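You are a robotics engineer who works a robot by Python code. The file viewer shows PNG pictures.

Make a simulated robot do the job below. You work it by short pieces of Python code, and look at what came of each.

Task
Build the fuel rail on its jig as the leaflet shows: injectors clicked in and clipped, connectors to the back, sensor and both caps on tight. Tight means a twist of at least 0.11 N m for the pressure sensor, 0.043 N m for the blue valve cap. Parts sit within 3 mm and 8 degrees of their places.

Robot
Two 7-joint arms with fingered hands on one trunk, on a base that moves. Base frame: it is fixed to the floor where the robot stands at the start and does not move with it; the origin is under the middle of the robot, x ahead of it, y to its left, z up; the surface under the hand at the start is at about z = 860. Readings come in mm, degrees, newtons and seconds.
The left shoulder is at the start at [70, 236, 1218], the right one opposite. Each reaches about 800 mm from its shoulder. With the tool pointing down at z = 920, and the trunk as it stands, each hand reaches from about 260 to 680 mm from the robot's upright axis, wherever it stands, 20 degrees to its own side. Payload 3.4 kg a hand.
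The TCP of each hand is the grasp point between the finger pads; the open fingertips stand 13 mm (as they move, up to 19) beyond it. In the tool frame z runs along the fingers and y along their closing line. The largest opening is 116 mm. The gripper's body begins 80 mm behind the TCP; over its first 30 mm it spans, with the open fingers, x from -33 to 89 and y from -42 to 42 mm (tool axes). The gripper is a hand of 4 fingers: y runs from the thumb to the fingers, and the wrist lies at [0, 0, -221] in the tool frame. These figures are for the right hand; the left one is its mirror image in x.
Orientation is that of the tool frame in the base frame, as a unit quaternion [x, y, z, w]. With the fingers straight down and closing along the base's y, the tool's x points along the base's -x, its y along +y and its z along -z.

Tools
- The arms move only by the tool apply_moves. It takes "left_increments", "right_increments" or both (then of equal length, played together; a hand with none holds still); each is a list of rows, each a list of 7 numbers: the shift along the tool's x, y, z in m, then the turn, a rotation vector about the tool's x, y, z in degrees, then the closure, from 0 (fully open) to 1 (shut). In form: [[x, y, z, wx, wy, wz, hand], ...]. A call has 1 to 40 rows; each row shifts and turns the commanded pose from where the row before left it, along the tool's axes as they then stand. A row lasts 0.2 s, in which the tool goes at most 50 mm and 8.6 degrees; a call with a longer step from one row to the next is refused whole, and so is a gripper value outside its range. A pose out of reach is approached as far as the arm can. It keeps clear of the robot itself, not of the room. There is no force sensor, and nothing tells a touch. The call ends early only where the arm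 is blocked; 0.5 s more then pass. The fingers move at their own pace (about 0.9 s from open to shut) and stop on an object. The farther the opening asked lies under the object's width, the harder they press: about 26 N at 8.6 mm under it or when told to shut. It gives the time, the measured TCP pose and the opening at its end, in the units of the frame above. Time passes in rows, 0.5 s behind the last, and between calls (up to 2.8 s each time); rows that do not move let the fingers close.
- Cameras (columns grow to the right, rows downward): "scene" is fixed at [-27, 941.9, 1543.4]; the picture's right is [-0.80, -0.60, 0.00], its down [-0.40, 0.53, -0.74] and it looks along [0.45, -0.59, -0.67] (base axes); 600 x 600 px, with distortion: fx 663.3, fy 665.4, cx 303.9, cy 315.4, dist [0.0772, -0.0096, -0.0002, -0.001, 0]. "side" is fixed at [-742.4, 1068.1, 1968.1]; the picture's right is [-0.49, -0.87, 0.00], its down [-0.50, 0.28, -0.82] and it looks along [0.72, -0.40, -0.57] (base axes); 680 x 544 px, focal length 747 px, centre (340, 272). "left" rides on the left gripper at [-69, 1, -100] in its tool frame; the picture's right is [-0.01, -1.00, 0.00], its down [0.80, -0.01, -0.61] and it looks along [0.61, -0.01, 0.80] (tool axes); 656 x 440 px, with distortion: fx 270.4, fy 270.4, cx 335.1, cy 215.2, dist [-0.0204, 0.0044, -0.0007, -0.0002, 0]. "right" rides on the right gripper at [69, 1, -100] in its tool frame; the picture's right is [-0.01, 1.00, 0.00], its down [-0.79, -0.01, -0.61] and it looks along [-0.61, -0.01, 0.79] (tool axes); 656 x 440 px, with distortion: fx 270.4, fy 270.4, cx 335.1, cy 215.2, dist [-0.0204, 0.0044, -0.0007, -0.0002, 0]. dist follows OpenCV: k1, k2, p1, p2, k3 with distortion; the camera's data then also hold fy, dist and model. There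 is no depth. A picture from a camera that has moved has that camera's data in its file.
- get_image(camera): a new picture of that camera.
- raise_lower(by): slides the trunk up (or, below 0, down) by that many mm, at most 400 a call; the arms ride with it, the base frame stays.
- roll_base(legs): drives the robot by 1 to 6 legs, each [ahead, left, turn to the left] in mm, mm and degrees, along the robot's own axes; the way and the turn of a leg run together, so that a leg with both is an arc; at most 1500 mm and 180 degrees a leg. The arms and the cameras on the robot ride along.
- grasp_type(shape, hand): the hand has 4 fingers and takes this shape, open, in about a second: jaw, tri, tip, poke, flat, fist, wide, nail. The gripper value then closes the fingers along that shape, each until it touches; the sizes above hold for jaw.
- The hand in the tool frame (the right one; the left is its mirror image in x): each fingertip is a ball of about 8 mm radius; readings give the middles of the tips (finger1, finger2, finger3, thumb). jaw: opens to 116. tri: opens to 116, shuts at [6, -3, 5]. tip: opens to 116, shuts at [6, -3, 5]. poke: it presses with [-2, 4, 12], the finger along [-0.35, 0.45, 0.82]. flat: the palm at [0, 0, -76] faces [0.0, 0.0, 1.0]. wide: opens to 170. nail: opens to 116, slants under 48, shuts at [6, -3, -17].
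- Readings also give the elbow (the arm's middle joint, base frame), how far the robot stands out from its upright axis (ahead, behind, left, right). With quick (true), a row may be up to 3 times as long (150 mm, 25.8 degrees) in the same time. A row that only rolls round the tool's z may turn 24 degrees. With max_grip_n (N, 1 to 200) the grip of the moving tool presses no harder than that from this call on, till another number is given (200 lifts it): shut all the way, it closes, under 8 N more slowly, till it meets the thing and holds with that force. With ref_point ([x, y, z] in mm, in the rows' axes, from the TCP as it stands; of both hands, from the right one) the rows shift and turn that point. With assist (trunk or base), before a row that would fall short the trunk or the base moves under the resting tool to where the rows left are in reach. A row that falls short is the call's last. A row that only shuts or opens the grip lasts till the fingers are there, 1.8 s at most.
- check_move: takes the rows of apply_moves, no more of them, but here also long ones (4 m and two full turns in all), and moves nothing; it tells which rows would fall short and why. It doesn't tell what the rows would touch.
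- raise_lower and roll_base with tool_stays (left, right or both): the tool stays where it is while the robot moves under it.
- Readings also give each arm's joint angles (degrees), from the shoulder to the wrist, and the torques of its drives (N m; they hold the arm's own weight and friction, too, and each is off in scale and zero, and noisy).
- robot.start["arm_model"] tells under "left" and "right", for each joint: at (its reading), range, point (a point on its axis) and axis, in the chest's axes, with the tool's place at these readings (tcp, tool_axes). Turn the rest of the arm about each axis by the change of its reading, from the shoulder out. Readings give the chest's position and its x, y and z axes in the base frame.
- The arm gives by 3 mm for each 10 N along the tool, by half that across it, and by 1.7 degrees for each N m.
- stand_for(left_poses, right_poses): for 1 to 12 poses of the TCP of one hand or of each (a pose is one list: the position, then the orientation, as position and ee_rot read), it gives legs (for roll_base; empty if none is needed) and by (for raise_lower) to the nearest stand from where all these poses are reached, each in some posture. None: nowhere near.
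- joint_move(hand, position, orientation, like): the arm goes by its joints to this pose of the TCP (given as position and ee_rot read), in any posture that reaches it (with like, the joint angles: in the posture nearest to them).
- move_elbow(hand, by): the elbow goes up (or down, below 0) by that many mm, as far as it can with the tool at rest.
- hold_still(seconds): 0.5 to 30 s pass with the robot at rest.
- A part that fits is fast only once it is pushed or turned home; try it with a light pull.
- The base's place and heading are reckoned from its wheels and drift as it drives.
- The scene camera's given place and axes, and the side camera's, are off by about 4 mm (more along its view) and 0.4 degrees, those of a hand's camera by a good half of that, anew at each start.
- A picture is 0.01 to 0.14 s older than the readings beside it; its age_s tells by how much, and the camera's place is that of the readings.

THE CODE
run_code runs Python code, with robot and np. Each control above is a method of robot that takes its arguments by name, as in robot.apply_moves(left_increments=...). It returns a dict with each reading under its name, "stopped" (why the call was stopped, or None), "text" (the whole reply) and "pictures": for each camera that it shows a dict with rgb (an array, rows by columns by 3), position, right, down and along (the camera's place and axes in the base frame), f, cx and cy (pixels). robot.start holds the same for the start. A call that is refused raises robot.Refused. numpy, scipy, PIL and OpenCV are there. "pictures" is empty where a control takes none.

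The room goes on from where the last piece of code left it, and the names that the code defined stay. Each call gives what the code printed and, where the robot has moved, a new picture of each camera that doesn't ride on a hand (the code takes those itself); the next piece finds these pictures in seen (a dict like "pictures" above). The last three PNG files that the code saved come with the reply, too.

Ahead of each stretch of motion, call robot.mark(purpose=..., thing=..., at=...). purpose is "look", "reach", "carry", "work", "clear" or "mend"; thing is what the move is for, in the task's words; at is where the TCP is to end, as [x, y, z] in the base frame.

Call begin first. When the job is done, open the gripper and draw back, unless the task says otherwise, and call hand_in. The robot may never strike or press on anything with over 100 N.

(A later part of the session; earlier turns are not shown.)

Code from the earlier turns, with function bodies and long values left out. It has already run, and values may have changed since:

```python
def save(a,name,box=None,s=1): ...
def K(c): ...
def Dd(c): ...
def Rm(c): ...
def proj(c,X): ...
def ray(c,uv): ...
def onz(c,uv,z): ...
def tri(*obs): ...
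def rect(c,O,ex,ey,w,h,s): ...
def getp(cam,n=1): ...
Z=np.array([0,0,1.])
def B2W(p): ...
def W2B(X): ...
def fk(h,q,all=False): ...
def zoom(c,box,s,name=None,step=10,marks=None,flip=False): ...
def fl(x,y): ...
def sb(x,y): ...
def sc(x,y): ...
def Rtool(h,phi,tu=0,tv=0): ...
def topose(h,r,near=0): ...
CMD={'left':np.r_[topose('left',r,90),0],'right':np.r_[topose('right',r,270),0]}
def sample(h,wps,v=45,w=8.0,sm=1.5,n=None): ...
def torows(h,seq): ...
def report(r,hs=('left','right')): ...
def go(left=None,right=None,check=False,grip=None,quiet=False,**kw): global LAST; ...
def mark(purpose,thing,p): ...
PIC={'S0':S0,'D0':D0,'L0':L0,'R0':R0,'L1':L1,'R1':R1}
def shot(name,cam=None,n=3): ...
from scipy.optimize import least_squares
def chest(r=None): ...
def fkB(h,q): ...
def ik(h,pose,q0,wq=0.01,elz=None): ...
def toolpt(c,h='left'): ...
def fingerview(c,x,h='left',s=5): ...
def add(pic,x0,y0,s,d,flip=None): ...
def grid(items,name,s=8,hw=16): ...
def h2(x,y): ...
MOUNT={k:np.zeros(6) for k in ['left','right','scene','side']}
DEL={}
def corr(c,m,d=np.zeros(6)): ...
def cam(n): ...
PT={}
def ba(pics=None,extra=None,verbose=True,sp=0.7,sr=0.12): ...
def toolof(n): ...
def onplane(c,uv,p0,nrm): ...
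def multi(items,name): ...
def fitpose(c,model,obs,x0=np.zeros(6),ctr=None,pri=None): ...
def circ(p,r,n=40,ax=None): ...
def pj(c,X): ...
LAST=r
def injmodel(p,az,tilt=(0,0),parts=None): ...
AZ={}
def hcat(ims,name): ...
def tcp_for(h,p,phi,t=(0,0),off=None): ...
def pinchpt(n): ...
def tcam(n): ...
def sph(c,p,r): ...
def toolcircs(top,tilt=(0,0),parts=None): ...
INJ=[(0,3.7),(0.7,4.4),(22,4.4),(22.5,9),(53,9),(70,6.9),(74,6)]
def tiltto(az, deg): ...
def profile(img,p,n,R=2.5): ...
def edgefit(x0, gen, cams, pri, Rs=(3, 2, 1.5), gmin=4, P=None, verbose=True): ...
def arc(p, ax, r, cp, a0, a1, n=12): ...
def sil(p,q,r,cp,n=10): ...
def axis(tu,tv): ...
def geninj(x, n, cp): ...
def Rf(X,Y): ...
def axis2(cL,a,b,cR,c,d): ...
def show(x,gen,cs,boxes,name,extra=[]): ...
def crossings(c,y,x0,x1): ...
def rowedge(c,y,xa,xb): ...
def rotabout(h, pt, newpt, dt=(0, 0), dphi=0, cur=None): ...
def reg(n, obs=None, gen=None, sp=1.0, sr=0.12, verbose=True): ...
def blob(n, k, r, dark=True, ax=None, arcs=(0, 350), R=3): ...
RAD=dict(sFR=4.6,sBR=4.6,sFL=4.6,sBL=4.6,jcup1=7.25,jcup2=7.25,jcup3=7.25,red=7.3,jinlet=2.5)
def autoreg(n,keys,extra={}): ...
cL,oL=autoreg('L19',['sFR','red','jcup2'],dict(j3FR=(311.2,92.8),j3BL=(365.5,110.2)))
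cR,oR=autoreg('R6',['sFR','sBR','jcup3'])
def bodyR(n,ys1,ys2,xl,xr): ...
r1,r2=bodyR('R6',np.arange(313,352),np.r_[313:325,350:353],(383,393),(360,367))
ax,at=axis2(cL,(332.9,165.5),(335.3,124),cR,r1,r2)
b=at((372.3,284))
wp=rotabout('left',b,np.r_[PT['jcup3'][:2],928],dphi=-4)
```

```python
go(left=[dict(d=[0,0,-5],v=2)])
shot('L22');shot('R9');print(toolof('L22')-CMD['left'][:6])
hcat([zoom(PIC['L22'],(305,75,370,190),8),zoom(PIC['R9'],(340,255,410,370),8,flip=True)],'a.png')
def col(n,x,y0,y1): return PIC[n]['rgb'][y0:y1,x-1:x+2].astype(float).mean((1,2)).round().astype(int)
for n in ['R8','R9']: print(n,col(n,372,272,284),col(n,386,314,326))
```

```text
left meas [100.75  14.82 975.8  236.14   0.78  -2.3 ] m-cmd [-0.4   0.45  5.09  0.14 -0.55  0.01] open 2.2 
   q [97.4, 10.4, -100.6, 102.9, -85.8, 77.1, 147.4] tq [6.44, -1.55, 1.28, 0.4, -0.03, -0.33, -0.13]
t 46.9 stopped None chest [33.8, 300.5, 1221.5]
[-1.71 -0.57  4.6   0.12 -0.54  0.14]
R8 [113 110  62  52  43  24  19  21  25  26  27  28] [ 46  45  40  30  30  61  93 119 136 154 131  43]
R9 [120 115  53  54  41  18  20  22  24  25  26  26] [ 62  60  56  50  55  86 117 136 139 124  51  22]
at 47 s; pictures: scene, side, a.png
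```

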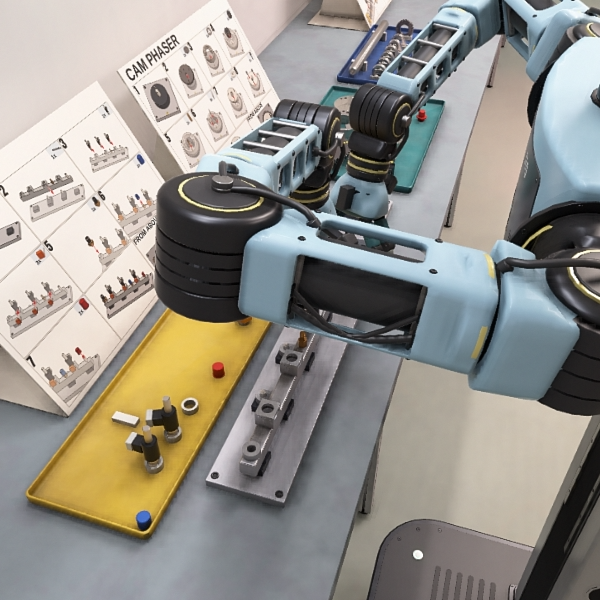

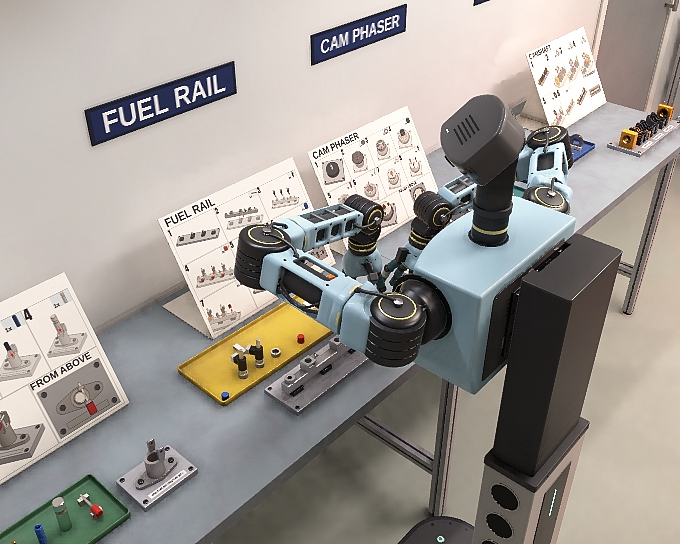

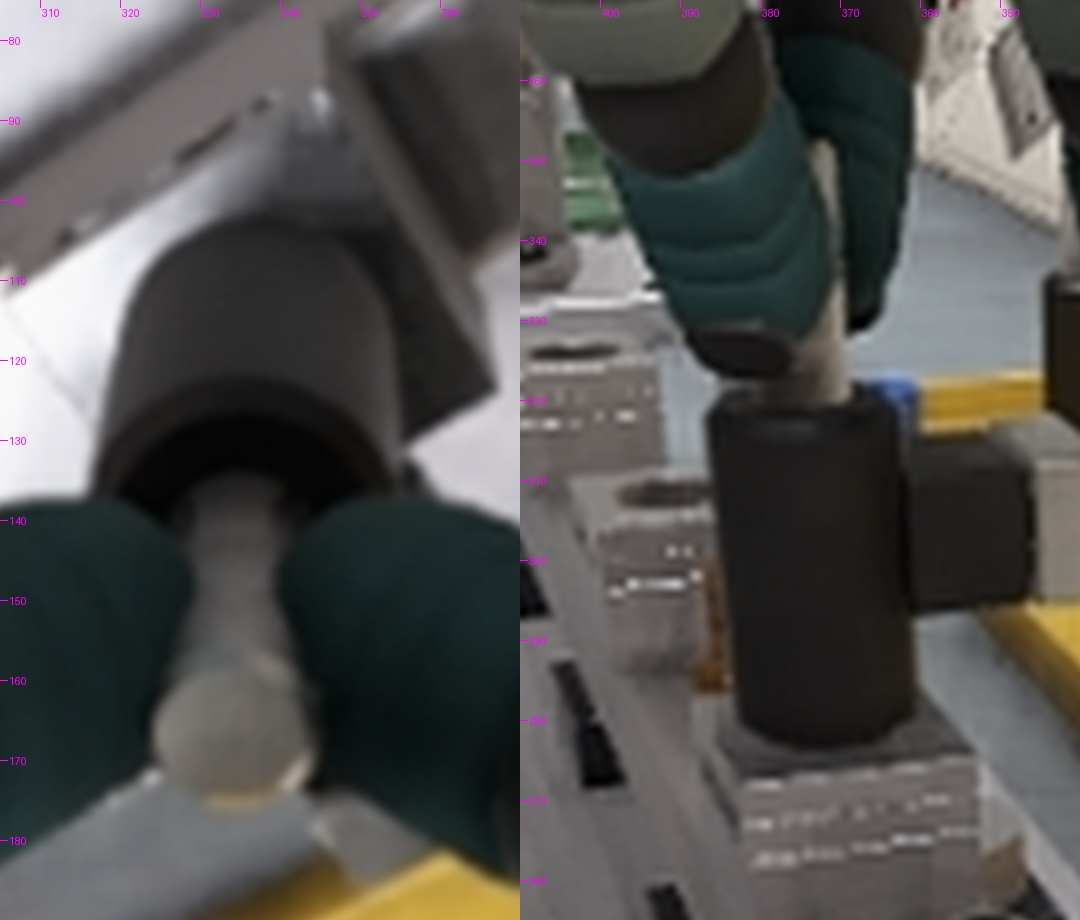

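```python
go(left=[dict(z=980,v=3)])
shot('L23');shot('R10');print(toolof('L23')-CMD['left'][:6])
hcat([zoom(PIC['R9'],(330,190,410,345),7,flip=True),zoom(PIC['R10'],(330,190,410,345),7,flip=True)],'a.png')
for n in ['R9','R10']: print(n,col(n,372,272,286),col(n,386,314,328),col(n,353,248,262))
```

```text
left meas [100.02  14.86 979.1  236.25   1.14  -2.35] m-cmd [-1.13  0.49 -0.9   0.25 -0.19 -0.04] open 1.9 
   q [97.8, 10.8, -100.3, 103.7, -85.9, 77.2, 147.8] tq [12.35, 0.52, 6.82, 0.22, 0.01, 0.01, -0.1]
t 48.3 stopped None chest [33.9, 300.6, 1220.4]
[-0.9  -0.34 -0.57  0.25 -0.27 -0.05]
R9 [120 115  53  54  41  18  20  22  24  25  26  26  26  26] [ 62  60  56  50  55  86 117 136 139 124  51  22  24  25] [148 188 183 118  32  25  26  41  90  86  82  79  79  85]
R10 [ 99 101 129  74  46  48  31  19  21  23  24  25  26  28] [ 43  41  37  34  30  28  41  69 104 124 148 145 149  77] [118 116 127 215 217 164  40  27  30  46  77  78  73  75]
at 48 s; pictures: scene, side, a.png
```

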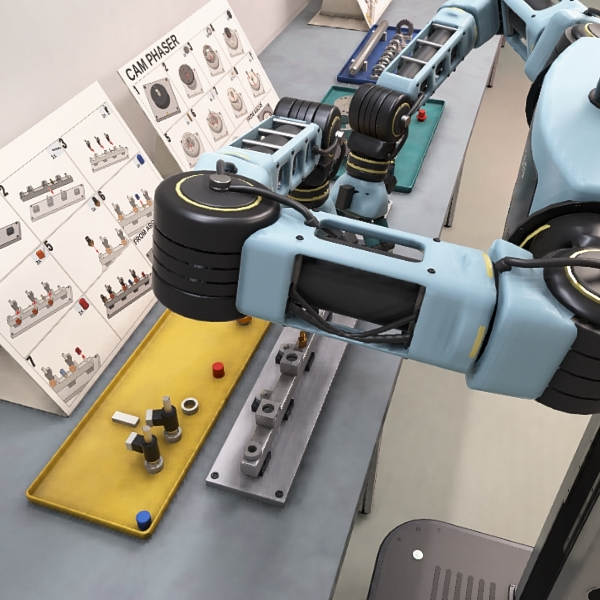

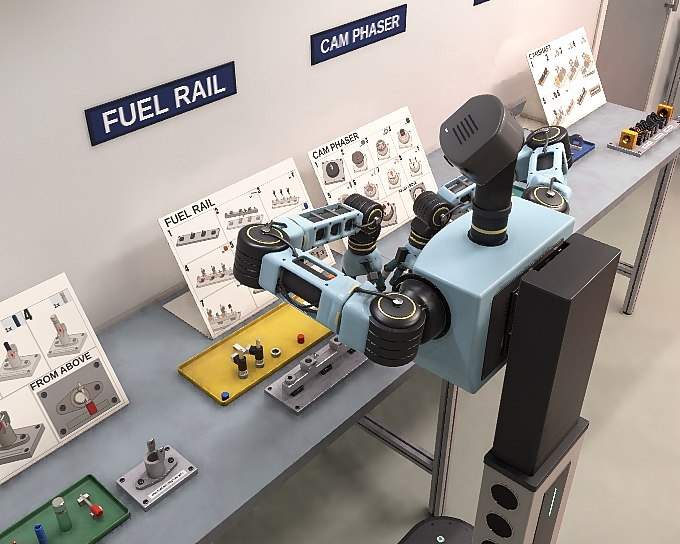

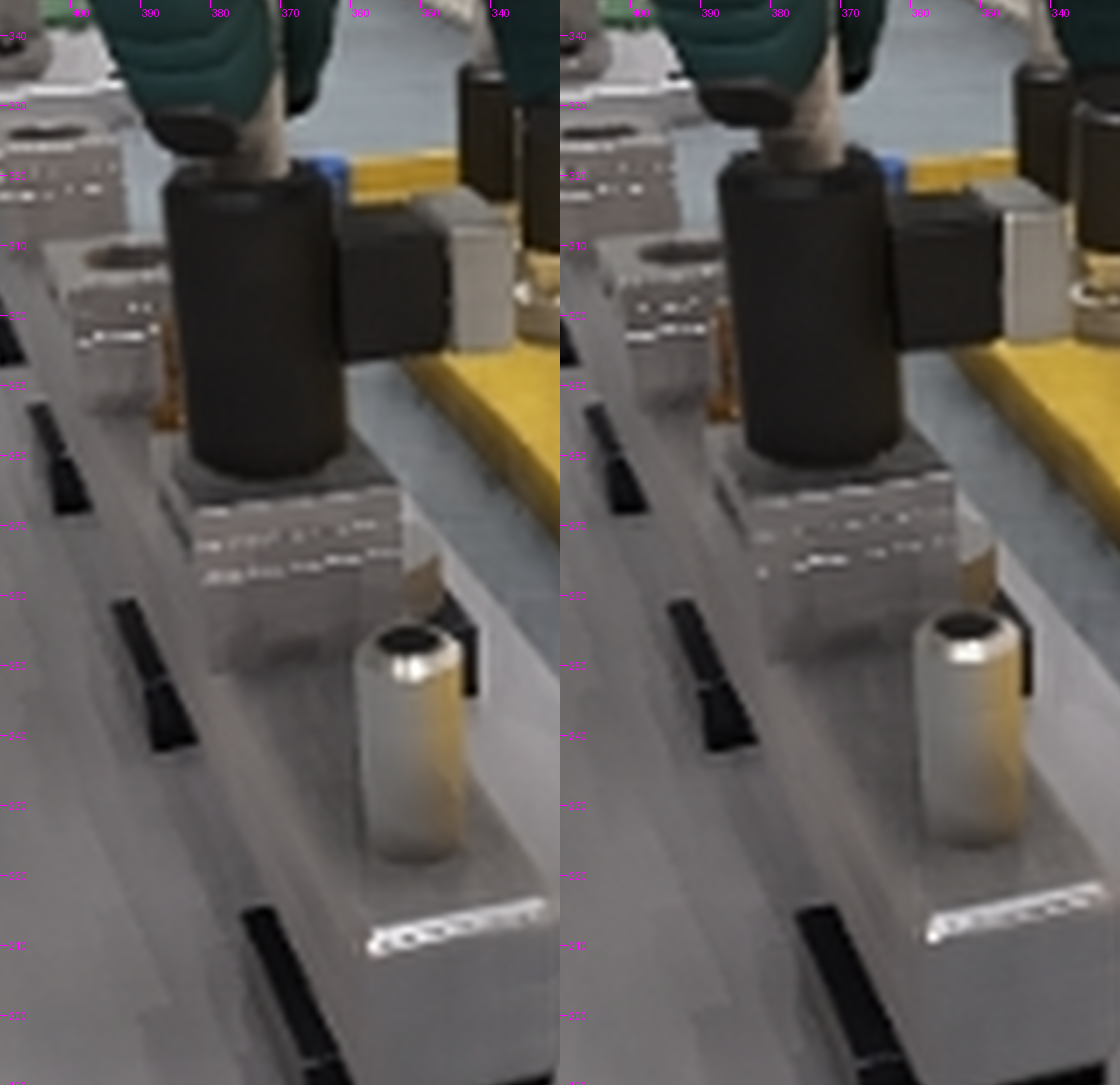

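```python
go(left=[dict(z=976.5,v=2.5)],sm=0.5,quiet=True)
mark('clear','injector',CMD['left'][:3]+[0,0,30])
go(left=[dict(o=22,n=1)],sm=0,quiet=True)
phi=240-(90-AZ[2]);g=PT['inj2']-[0,0,12.5];OFF=[-19,2.0,4]
p=tcp_for('left',g,phi,off=OFF)
mark('reach','injector',p)
go(left=[dict(d=[0,0,34],v=18),dict(p=p+[10,-8,55],phi=phi,t=[0,0],o=24),dict(p=p+[0,0,25],v=20),dict(p=p,v=8)])
c=shot('L24');shot('R11')
def ztool(n,z): return toolof(n)[2]-z
tc=tcam('L24');print(toolof('L24')-CMD['left'][:6])
hcat([zoom(c,(290,85,400,205),7,marks=[proj(tc,x) for x in toolcircs([-19,2,-8.5],parts=INJ[:5])]),zoom(PIC['R11'],(330,225,410,345),7,flip=True)],'a.png')
```

```text
left meas [-122.34  135.56  929.2   263.94   -0.22    0.05] m-cmd [-0.5  -0.94  0.58  0.05 -0.22  0.05] open 24.9 
   q [94.0, 40.6, -107.1, 95.7, -88.3, 75.4, 137.9] tq [11.61, -0.39, 5.39, 0.5, -0.1, -0.04, -0.14]
t 53.3 stopped None chest [34.5, 301.3, 1221.0]
[-1.09 -0.42  0.35 -0.02 -0.27  0.03]
at 53 s; pictures: scene, side, a.png
```

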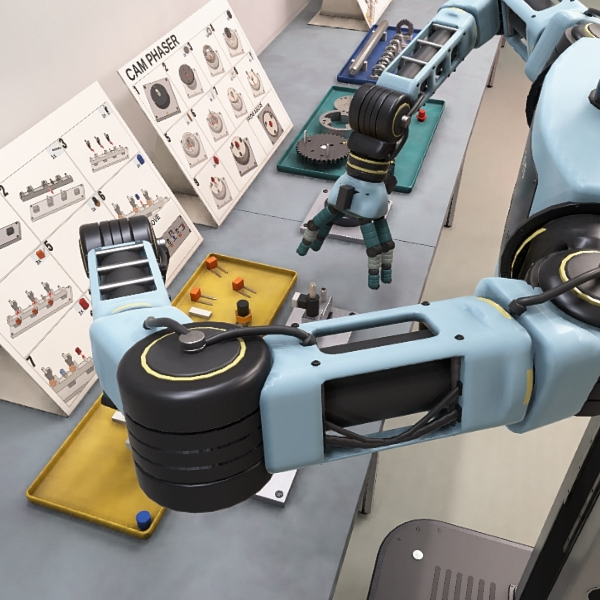

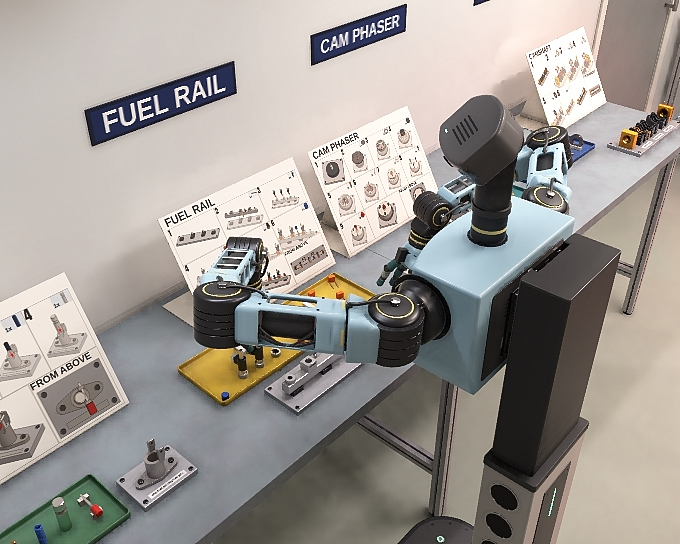

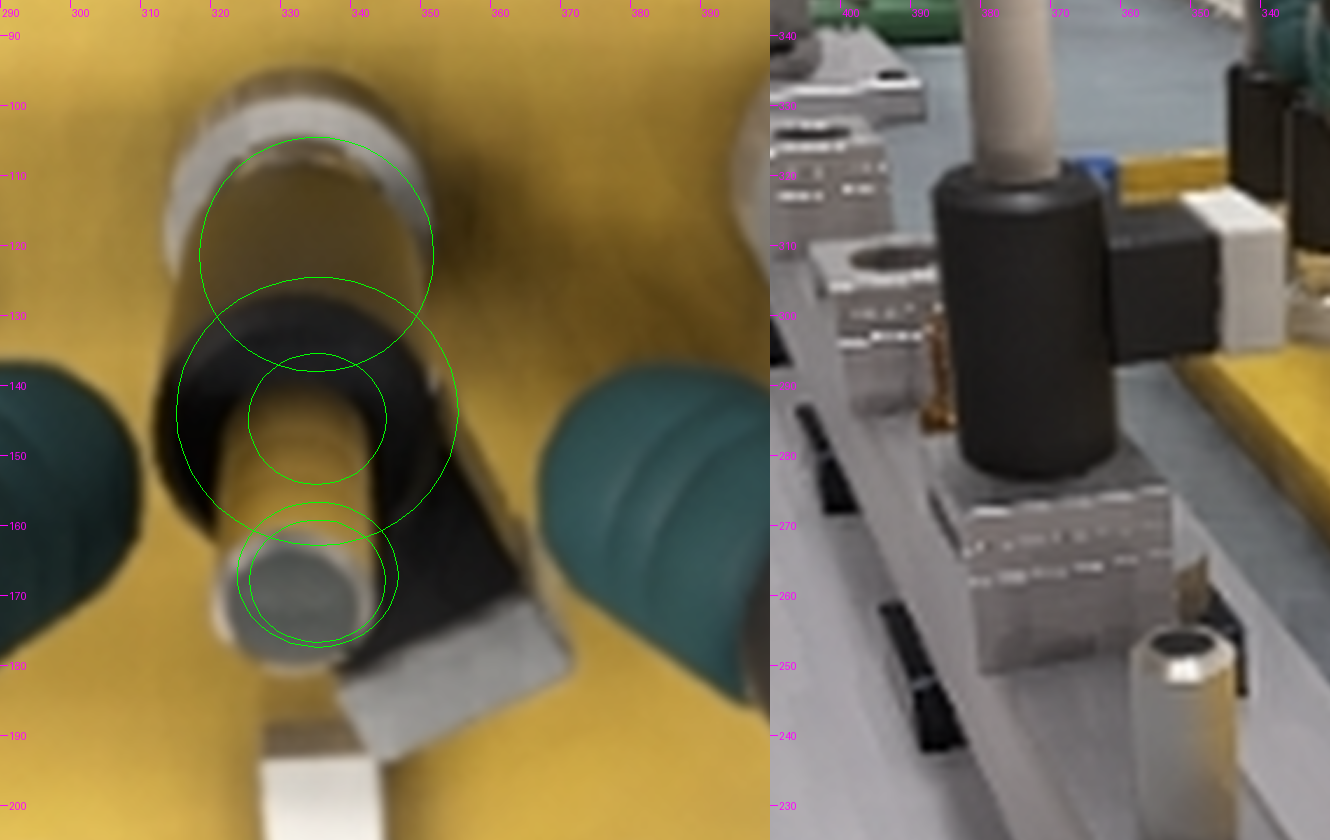

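```python
go(left=[dict(c=1,n=1)],sm=0.0,quiet=True);print(LAST['left_grip_width'])
shot('L25')
p=tcp_for('left',np.r_[PT['jcup2'][:2],1004],238,off=[-20,2,4])
mark('carry','injector',p-[0,0,30])
go(left=[dict(d=[0,0,14],v=7),dict(d=[0,0,20],v=15),dict(d=[12,-12,52],v=22),dict(p=p+[-8,8,8],phi=238,v=28),dict(p=p,v=6)],sm=2)
shot('L26');shot('R12')
hcat([zoom(PIC['L25'],(305,75,370,190),8),zoom(PIC['L26'],(305,75,370,190),8),zoom(PIC['R12'],(360,275,430,385),8,flip=True)],'a.png')
```

```text
5.1
left meas [  10.41   15.05 1007.8   237.99    0.      0.  ] m-cmd [ 0.51 -0.8  -0.2  -0.01  0.    0.  ] open 3.9 
   q [102.6, 28.0, -99.8, 115.9, -81.7, 81.6, 144.1] tq [10.21, -0.34, 5.35, 0.1, -0.07, -0.04, -0.1]
t 58.6 stopped None chest [34.8, 301.5, 1217.9]
at 59 s; pictures: scene, side, a.png
```

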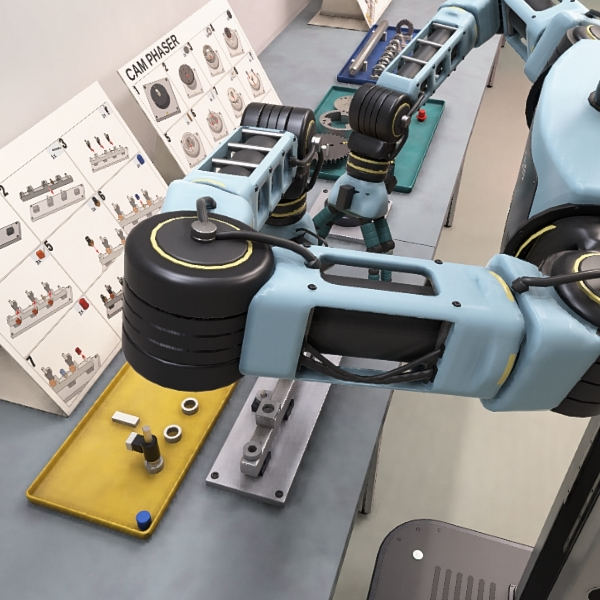

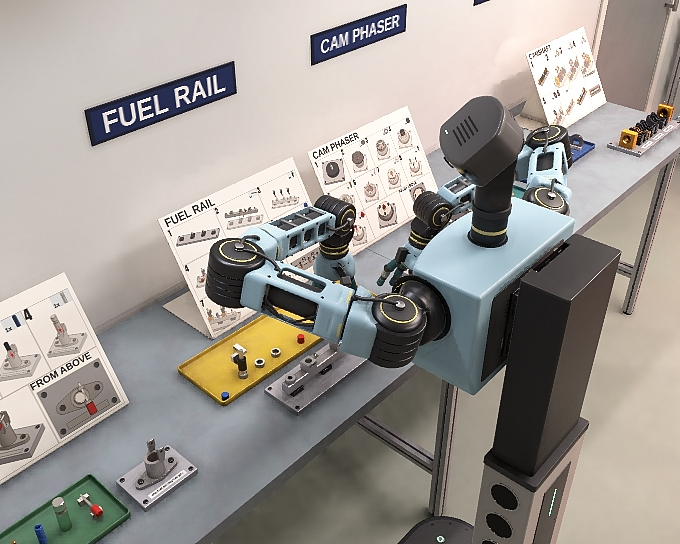

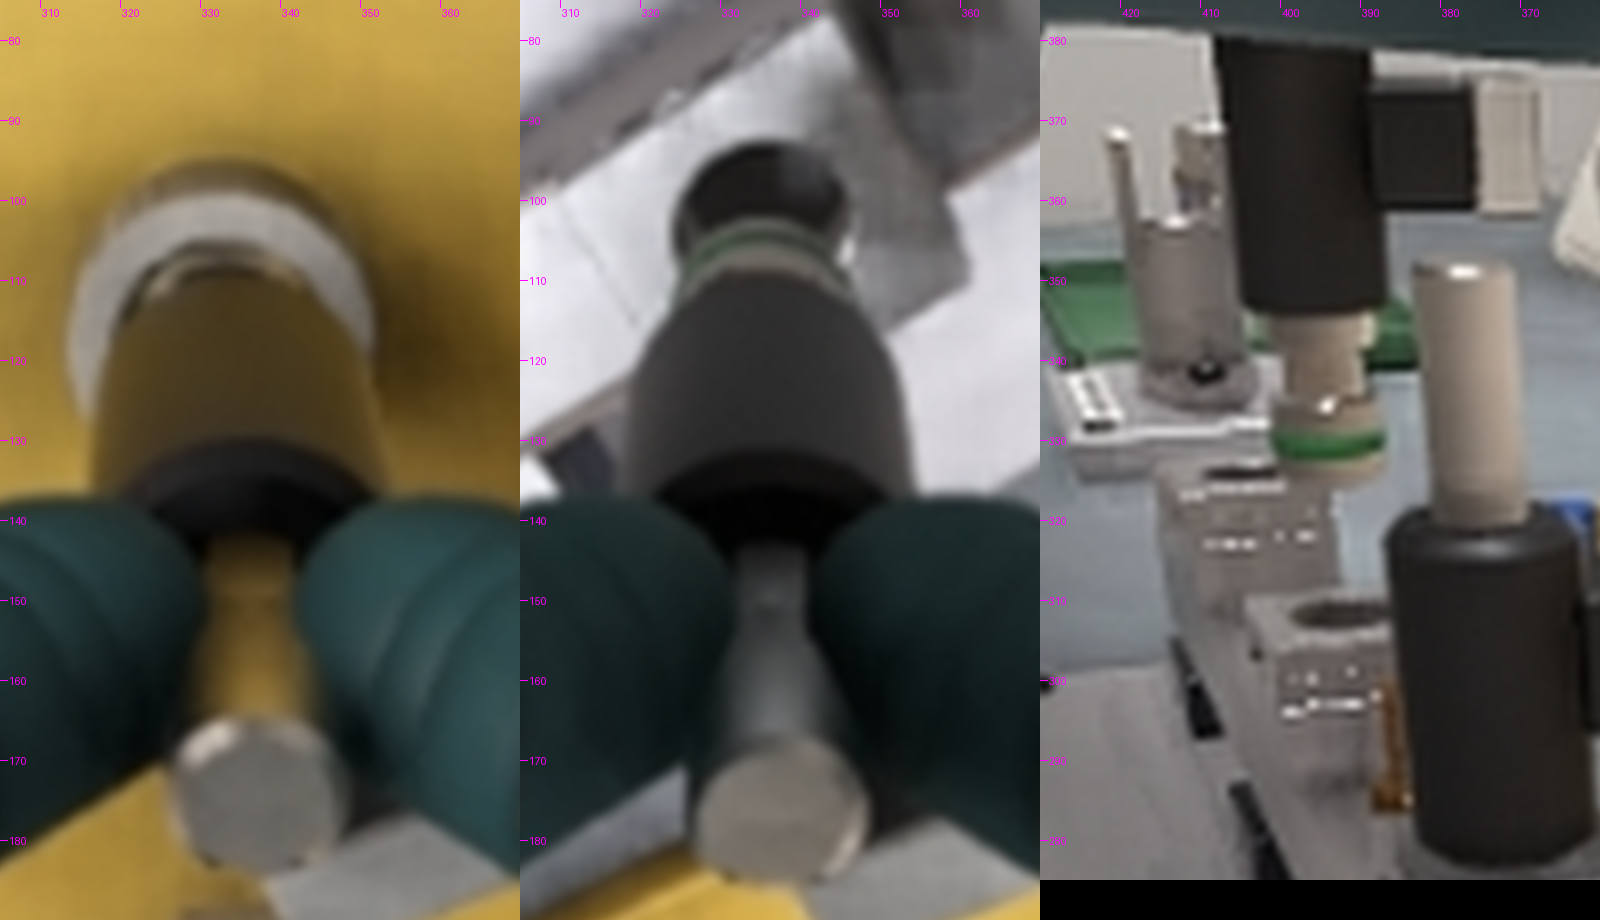

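```python
def bodyL(n,ys,xl=(312,324),xr=(347,358)):
    a=np.polyfit(ys,[rowedge(PIC[n],y,*xl) for y in ys],1);b=np.polyfit(ys,[rowedge(PIC[n],y,*xr) for y in ys],1)
    y=np.mean(ys);return (np.polyval((a+b)/2,y),y)
cL,oL=autoreg('L26',['red','jcup2'],dict(j2BL=(305+(971-520)/8,75+284/8)))
DEL['R12']=DEL['R6'].copy();cR,oR=autoreg('R12',['sFR','sBR'])
r1,r2=bodyR('R12',np.arange(349,379),np.r_[349:358,376:380],(402,411),(384,392))
l2=bodyL('L26',np.arange(124,135));print(l2,r1,r2)
ax,at=axis2(cL,(337.8,176.5),l2,cR,r1,r2)
b=at((393.9,325.2));print(ax*57.3,b,b-PT['jcup2'],toolof('L26')-CMD['left'][:6])
print('body bottom',at((395.7,346.6)))
hcat([zoom(cL,(290,60,400,210),6,marks=[pj(cL,circ(PT['jcup2'],7.25))]),zoom(cR,(360,295,420,385),10,flip=True,marks=[pj(cR,circ(PT['jcup2'],7.25)),pj(cR,circ(b,6.9))])],'a.png')
```

```text
L26 reg [-0.1  -0.01 -0.4  -0.01  0.01  0.01] {'j2BL': [-0.8, -0.5], 'jcup2': [0.7, 0.4]}
R12 reg [-0.45  0.09  0.5   0.02  0.01  0.01] {'sFR': [0.1, 0.0], 'sBR': [-0.0, 0.0]}
(np.float64(334.86628032263377), np.float64(129.0)) (np.float64(395.74095917264236), np.int64(349)) (np.float64(398.3735457633118), np.int64(378))
[-0.6   1.65 57.27] [  2.36  -2.52 943.03] [ 1.37 -0.35 17.52] [-0.77 -2.25 -0.44  0.02  0.02 -0.07]
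body bottom [  2.23  -1.78 963.42]
at 59 s; pictures: a.png
```

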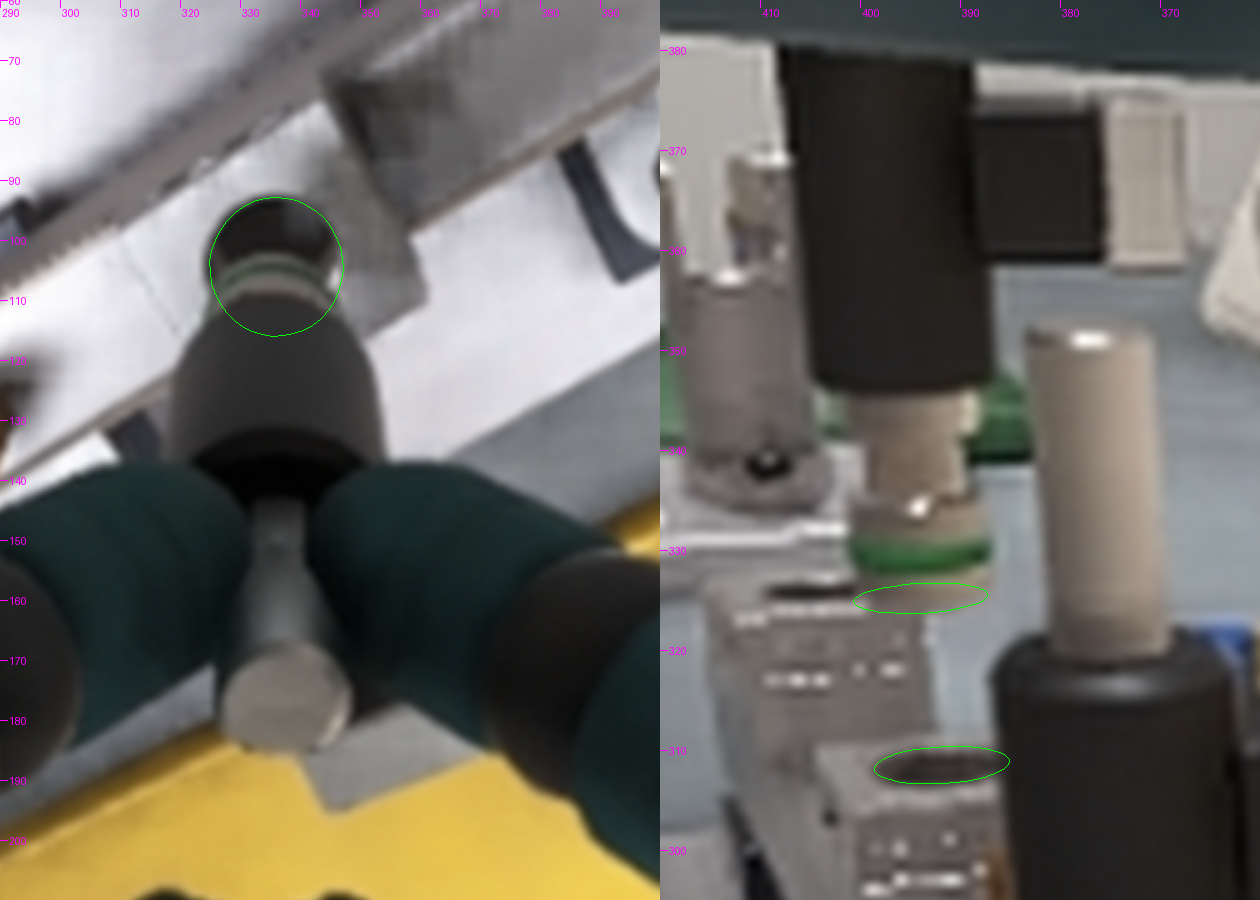

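```python
def conn_az(cL,uv,b,ax):
    q=b+ax*46;d=onplane(cL,uv,q,ax)-q;print('corner radius',np.linalg.norm(d));return np.degrees(np.arctan2(d[1],d[0]))+16.2
az=conn_az(cL,(346,196),b,ax);print(az)
wp=rotabout('left',b,np.r_[PT['jcup2'][:2],929.5],dt=np.degrees([ax[1],-ax[0]]),dphi=89.6-az)
w1=dict(wp);w1['p']=wp['p']+[0,0,5];w1['v']=5
go(left=[w1,dict(p=wp['p'],v=3)])
shot('L27');shot('R13')
cL,oL=autoreg('L27',['red']);DEL['R13']=DEL['R12'].copy();cR,oR=autoreg('R13',['sFR','sBR'])
hcat([zoom(cL,(290,60,400,210),6,marks=[pj(cL,circ(PT['jcup2'],7.25))]),zoom(cR,(360,295,420,385),10,flip=True,marks=[pj(cR,circ(PT['jcup2'],7.25))])],'a.png')
```

```text
corner radius 28.83093390199502
85.66080435564217
left meas [  7.64  13.45 994.4  241.91   1.72   0.5 ] m-cmd [-0.27 -1.34 -0.51 -0.03  0.06 -0.09] open 3.9 
   q [102.1, 27.7, -101.7, 117.2, -84.9, 80.4, 149.6] tq [10.1, 0.19, 5.19, -0.44, -0.12, -0.02, -0.17]
t 59.9 stopped None chest [34.9, 301.6, 1217.9]
L27 reg [-0.22  0.53 -0.08  0.03  0.02  0.02] {'red': [0.1, -0.0]}
R13 reg [-0.53  0.06  0.49  0.02  0.01  0.02] {'sFR': [0.1, 0.0], 'sBR': [-0.0, 0.0]}
at 60 s; pictures: scene, side, a.png
```

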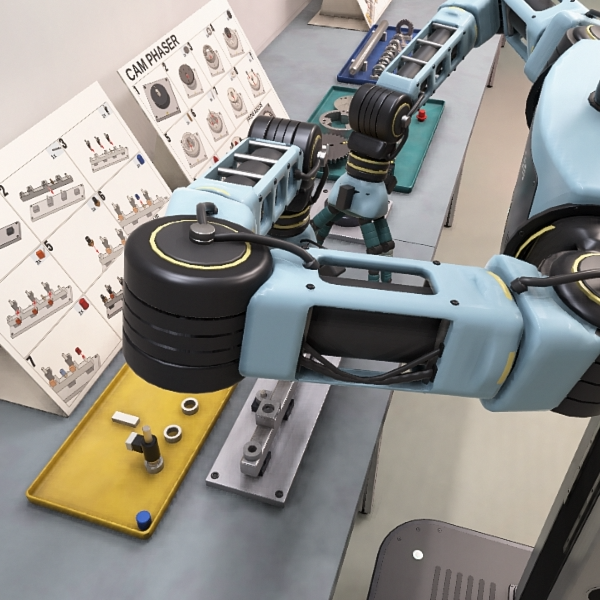

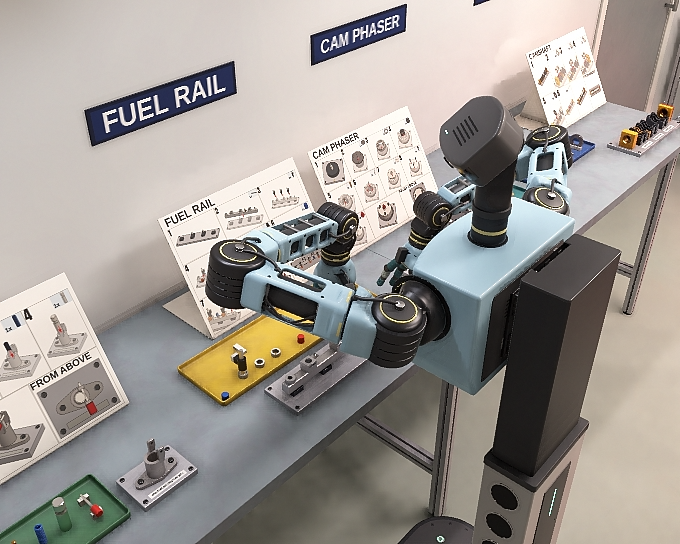

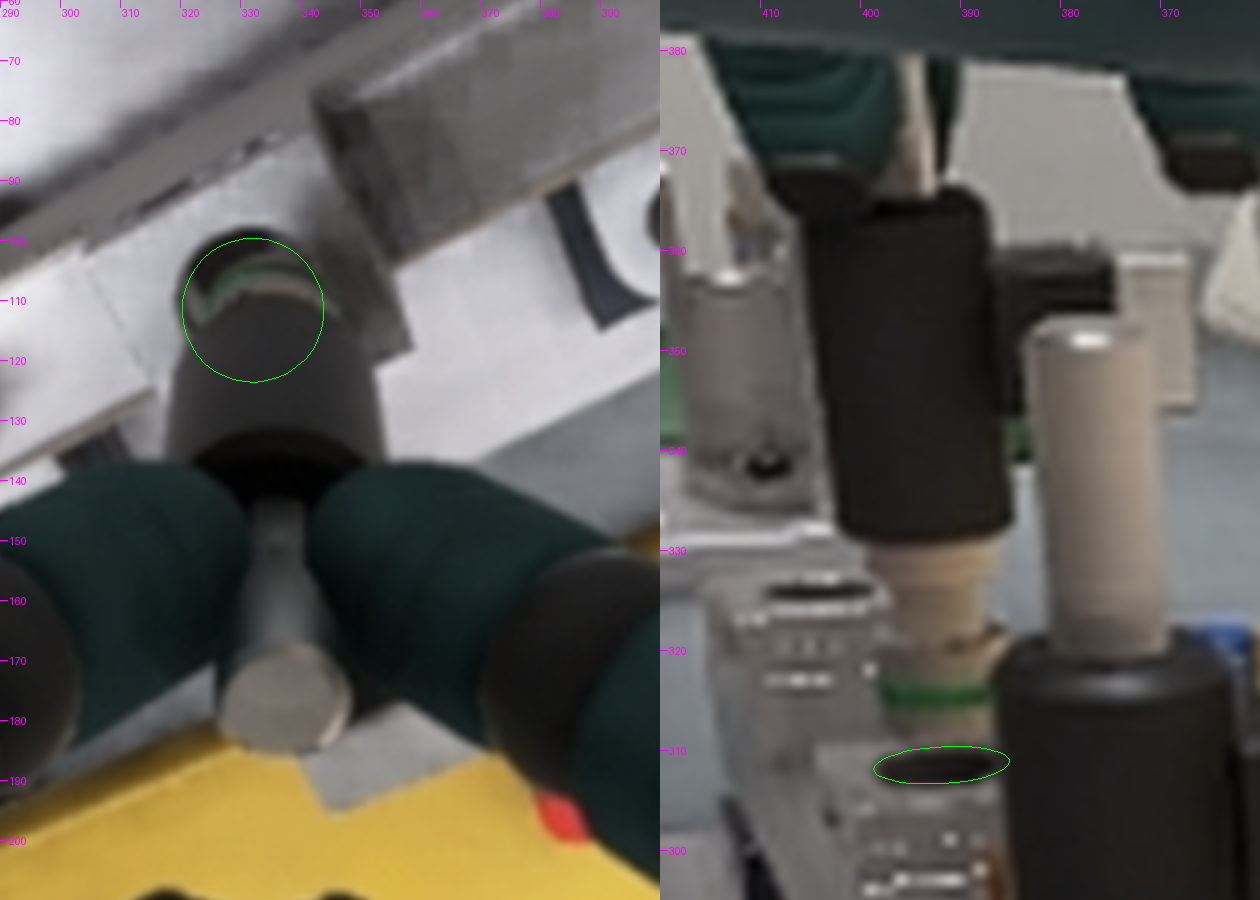

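```python
q=blob('L27','jcup2',7.25,arcs=(-70,40));print(q,pj(cL,PT['jcup2']))
cL=reg('L27',dict(jcup2=q,j2BL=(290+414/6,60+348/6),j2FR=(290+83/6,60+247/6),red=oL['red']))
r1,r2=bodyR('R13',np.arange(334,360),np.r_[334:343,361:364],(399,408),(383,390))
l2=bodyL('L27',np.arange(124,135));print(l2,r1,r2)
ax,at=axis2(cL,(337.6,176.3),l2,cR,r1,r2)
b=at((391.3,312));print(ax*57.3,b,b-PT['jcup2'],toolof('L27')-CMD['left'][:6],conn_az(cL,(346,196),b,ax))
```

```text
(np.float64(331.82790394901883), np.float64(109.94891654109313)) [332.17 112.05]
L27 reg [ 0.94 -0.12 -0.43 -0.    0.03  0.19] {'jcup2': [1.0, 0.3], 'j2BL': [-0.8, -0.8], 'j2FR': [-0.2, 1.1], 'red': [0.4, -0.7]}
(np.float64(335.8348109919261), np.float64(129.0)) (np.float64(393.8217186777266), np.int64(334)) (np.float64(396.20481951880174), np.int64(359))
corner radius 28.907332384951257
[ 1.18  1.05 57.28] [  0.01  -1.04 928.85] [-0.98  1.13  3.34] [-0.67 -1.04 -0.48  0.17 -0.17  0.06] 89.33777291324083
at 60 s; pictures: none, as the robot has not moved
```

```python
b=np.r_[PT['jcup2'][:2]+[-1.8,1.2],928.9]
wp=rotabout('left',b,np.r_[PT['jcup2'][:2],927.5],dt=np.degrees([ax[1],-ax[0]]));wp['v']=1.5;wp['w']=1
go(left=[wp,dict(d=[0,0,-9],v=2.5)])
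shot('L28');shot('R14')
hcat([zoom(PIC['L28'],(290,60,400,210),6),zoom(PIC['R14'],(360,295,420,385),10,flip=True)],'a.png')
```

```text
left meas [  7.53  11.27 985.1  241.79   2.29  -0.49] m-cmd [-0.82 -1.1   0.14 -0.15 -0.41  0.09] open 3.9 
   q [101.3, 28.6, -102.5, 119.0, -87.2, 78.6, 150.8] tq [10.12, -0.89, 5.2, 0.13, -0.11, -0.04, -0.11]
t 61.6 stopped None chest [34.8, 301.6, 1217.9]
at 62 s; pictures: scene, side, a.png
```

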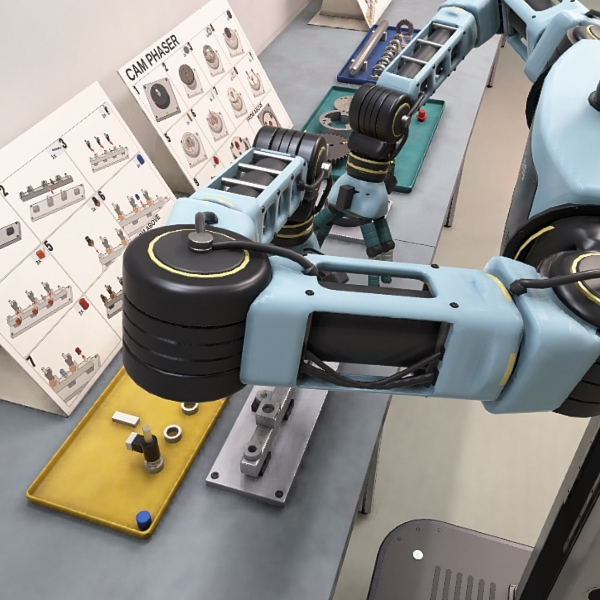

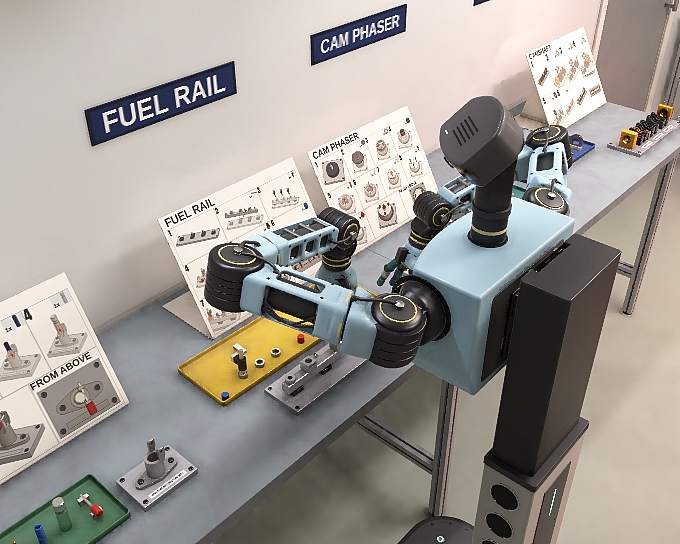

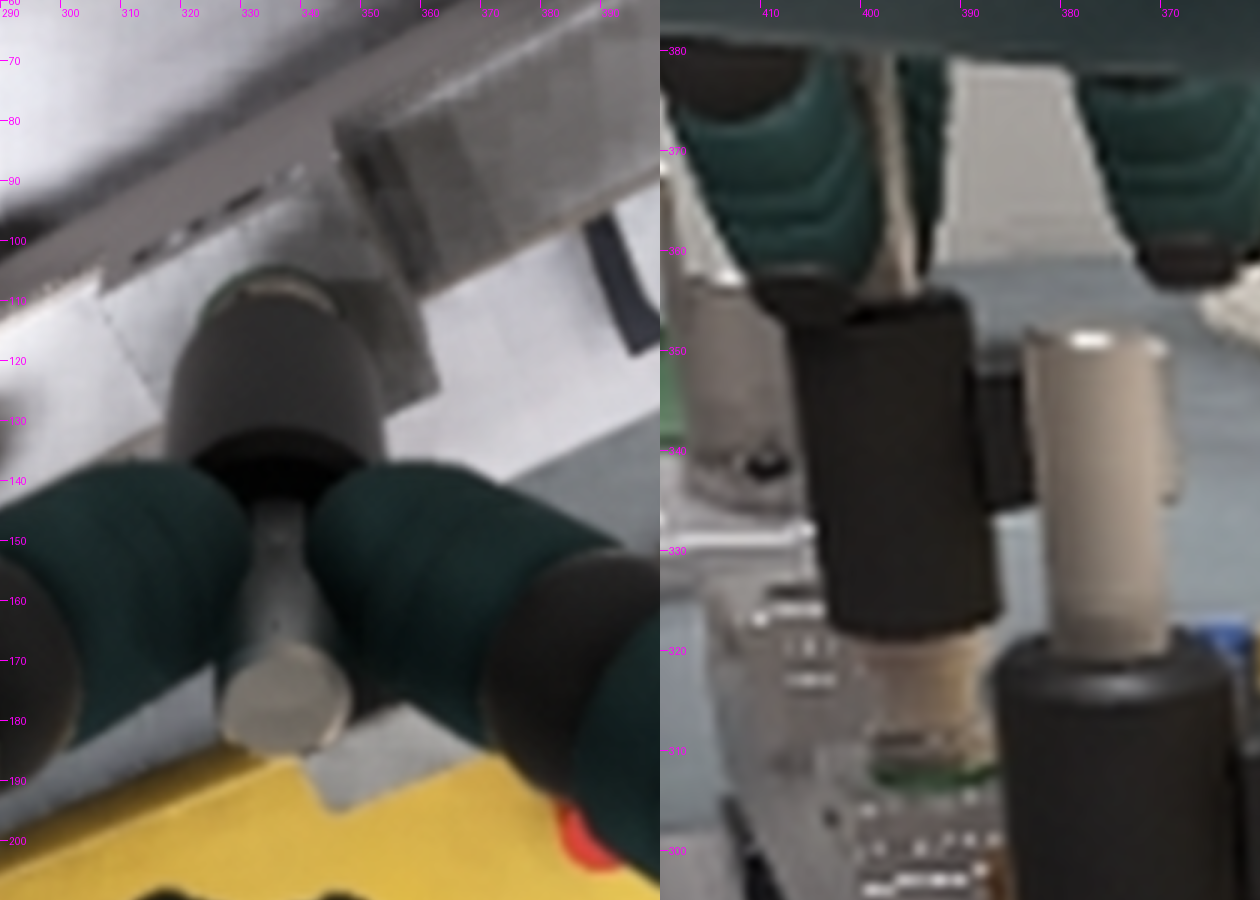

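```python
cL=cam('L28');DEL['R14']=DEL['R13'].copy();cR,oR=autoreg('R14',['sFR','sBR'])
r1,r2=bodyR('R14',np.arange(325,350),np.r_[325:333,351:354],(400,409),(384,391))
ax,at=axis2(cL,(337.6,176.3),bodyL('L28',np.arange(124,135)),cR,r1,r2);bb=at((394.8,322.3));print(ax*57.3,bb)
lean=-ax[:2]*45
print(lean)
zs=CMD['left'][2]-(bb[2]-926.5)
mark('work','injector',np.r_[CMD['left'][:2],zs])
go(left=[dict(d=np.r_[np.clip(lean,-1,1),-6],v=3),dict(z=zs-1,v=3),dict(z=zs-6,v=2)])
shot('L29');shot('R15');print(toolof('L29')-CMD['left'][:6])
hcat([zoom(PIC['L29'],(290,60,400,210),6),zoom(PIC['R15'],(360,285,420,375),10,flip=True)],'a.png')
```

```text
R14 reg [-0.47  0.05  0.57  0.02  0.01  0.01] {'sFR': [0.1, 0.0], 'sBR': [-0.1, 0.0]}
[-0.06 -0.55 57.3 ] [  0.31  -3.5  939.85]
[0.05 0.43]
left meas [  7.67  13.23 970.5  241.79   2.39  -0.54] m-cmd [-0.74  0.42  4.89 -0.15 -0.31  0.05] open 4.7 
   q [100.7, 27.9, -104.9, 118.3, -88.7, 76.4, 150.7] tq [7.05, -0.31, 2.3, 0.15, -0.01, -0.08, -0.18]
t 63.7 stopped None chest [33.8, 300.6, 1219.2]
[-0.63 -1.56  5.03 -0.12 -0.37  0.11]
at 64 s; pictures: scene, side, a.png
```

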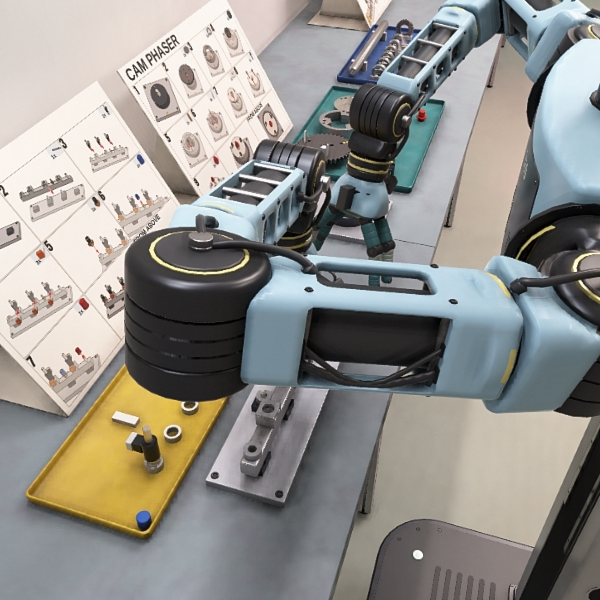

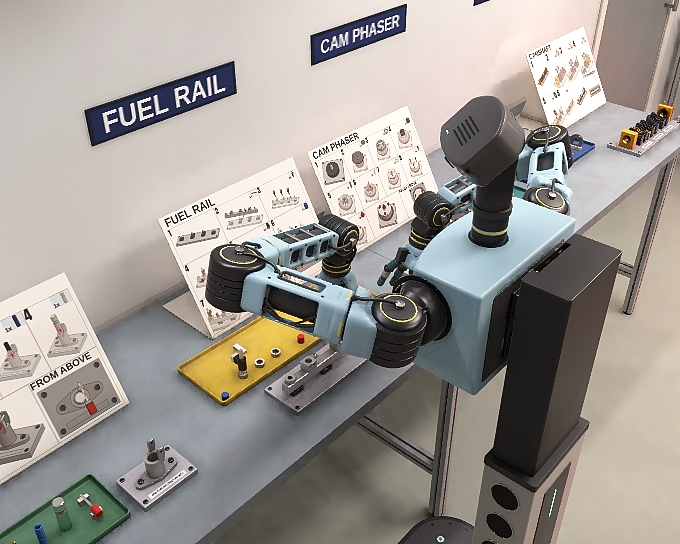

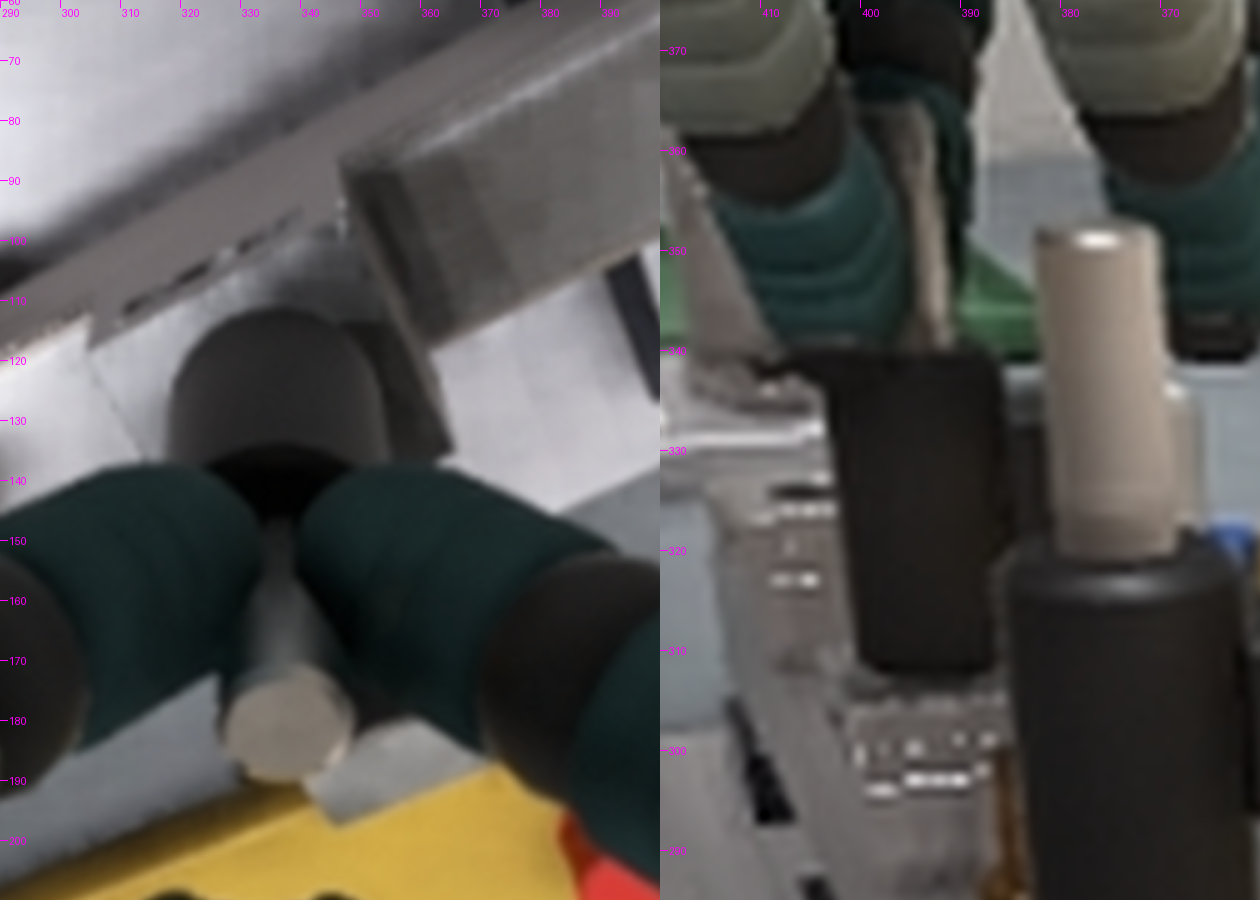

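```python
go(left=[dict(z=975,v=3)])
shot('L30');shot('R16');print(toolof('L30')-CMD['left'][:6])
hcat([zoom(PIC[n],(345,235,420,345),7,flip=True) for n in ['R15','R16']]+[zoom(PIC['L30'],(300,90,380,200),7)],'a.png')
for n in ['R15','R16']: print(n,col(n,393,302,314),col(n,353,248,262))
```

```text
left meas [  8.01  12.06 975.4  241.9    2.54  -0.48] m-cmd [-0.4  -0.75  0.4  -0.04 -0.16  0.11] open 0.0 
   q [101.2, 28.1, -104.3, 118.6, -88.2, 76.9, 150.9] tq [10.24, -0.76, 5.14, -0.74, -0.6, -0.27, -0.19]
t 65.3 stopped None chest [33.7, 300.8, 1219.1]
[-1.48 -1.21  0.25 -0.14 -0.25  0.16]
R15 [ 91  92 109  94  49  30  18  22  24  26  26  27] [123 161 155 124  56  31  34  57  92  89  88  87  87  91]
R16 [ 87  92 112  90  92  93  98  47  36  21  22  25] [100 100 100 101 101 101 100  97  96 100  98  85  89  87]
at 65 s; pictures: scene, side, a.png
```

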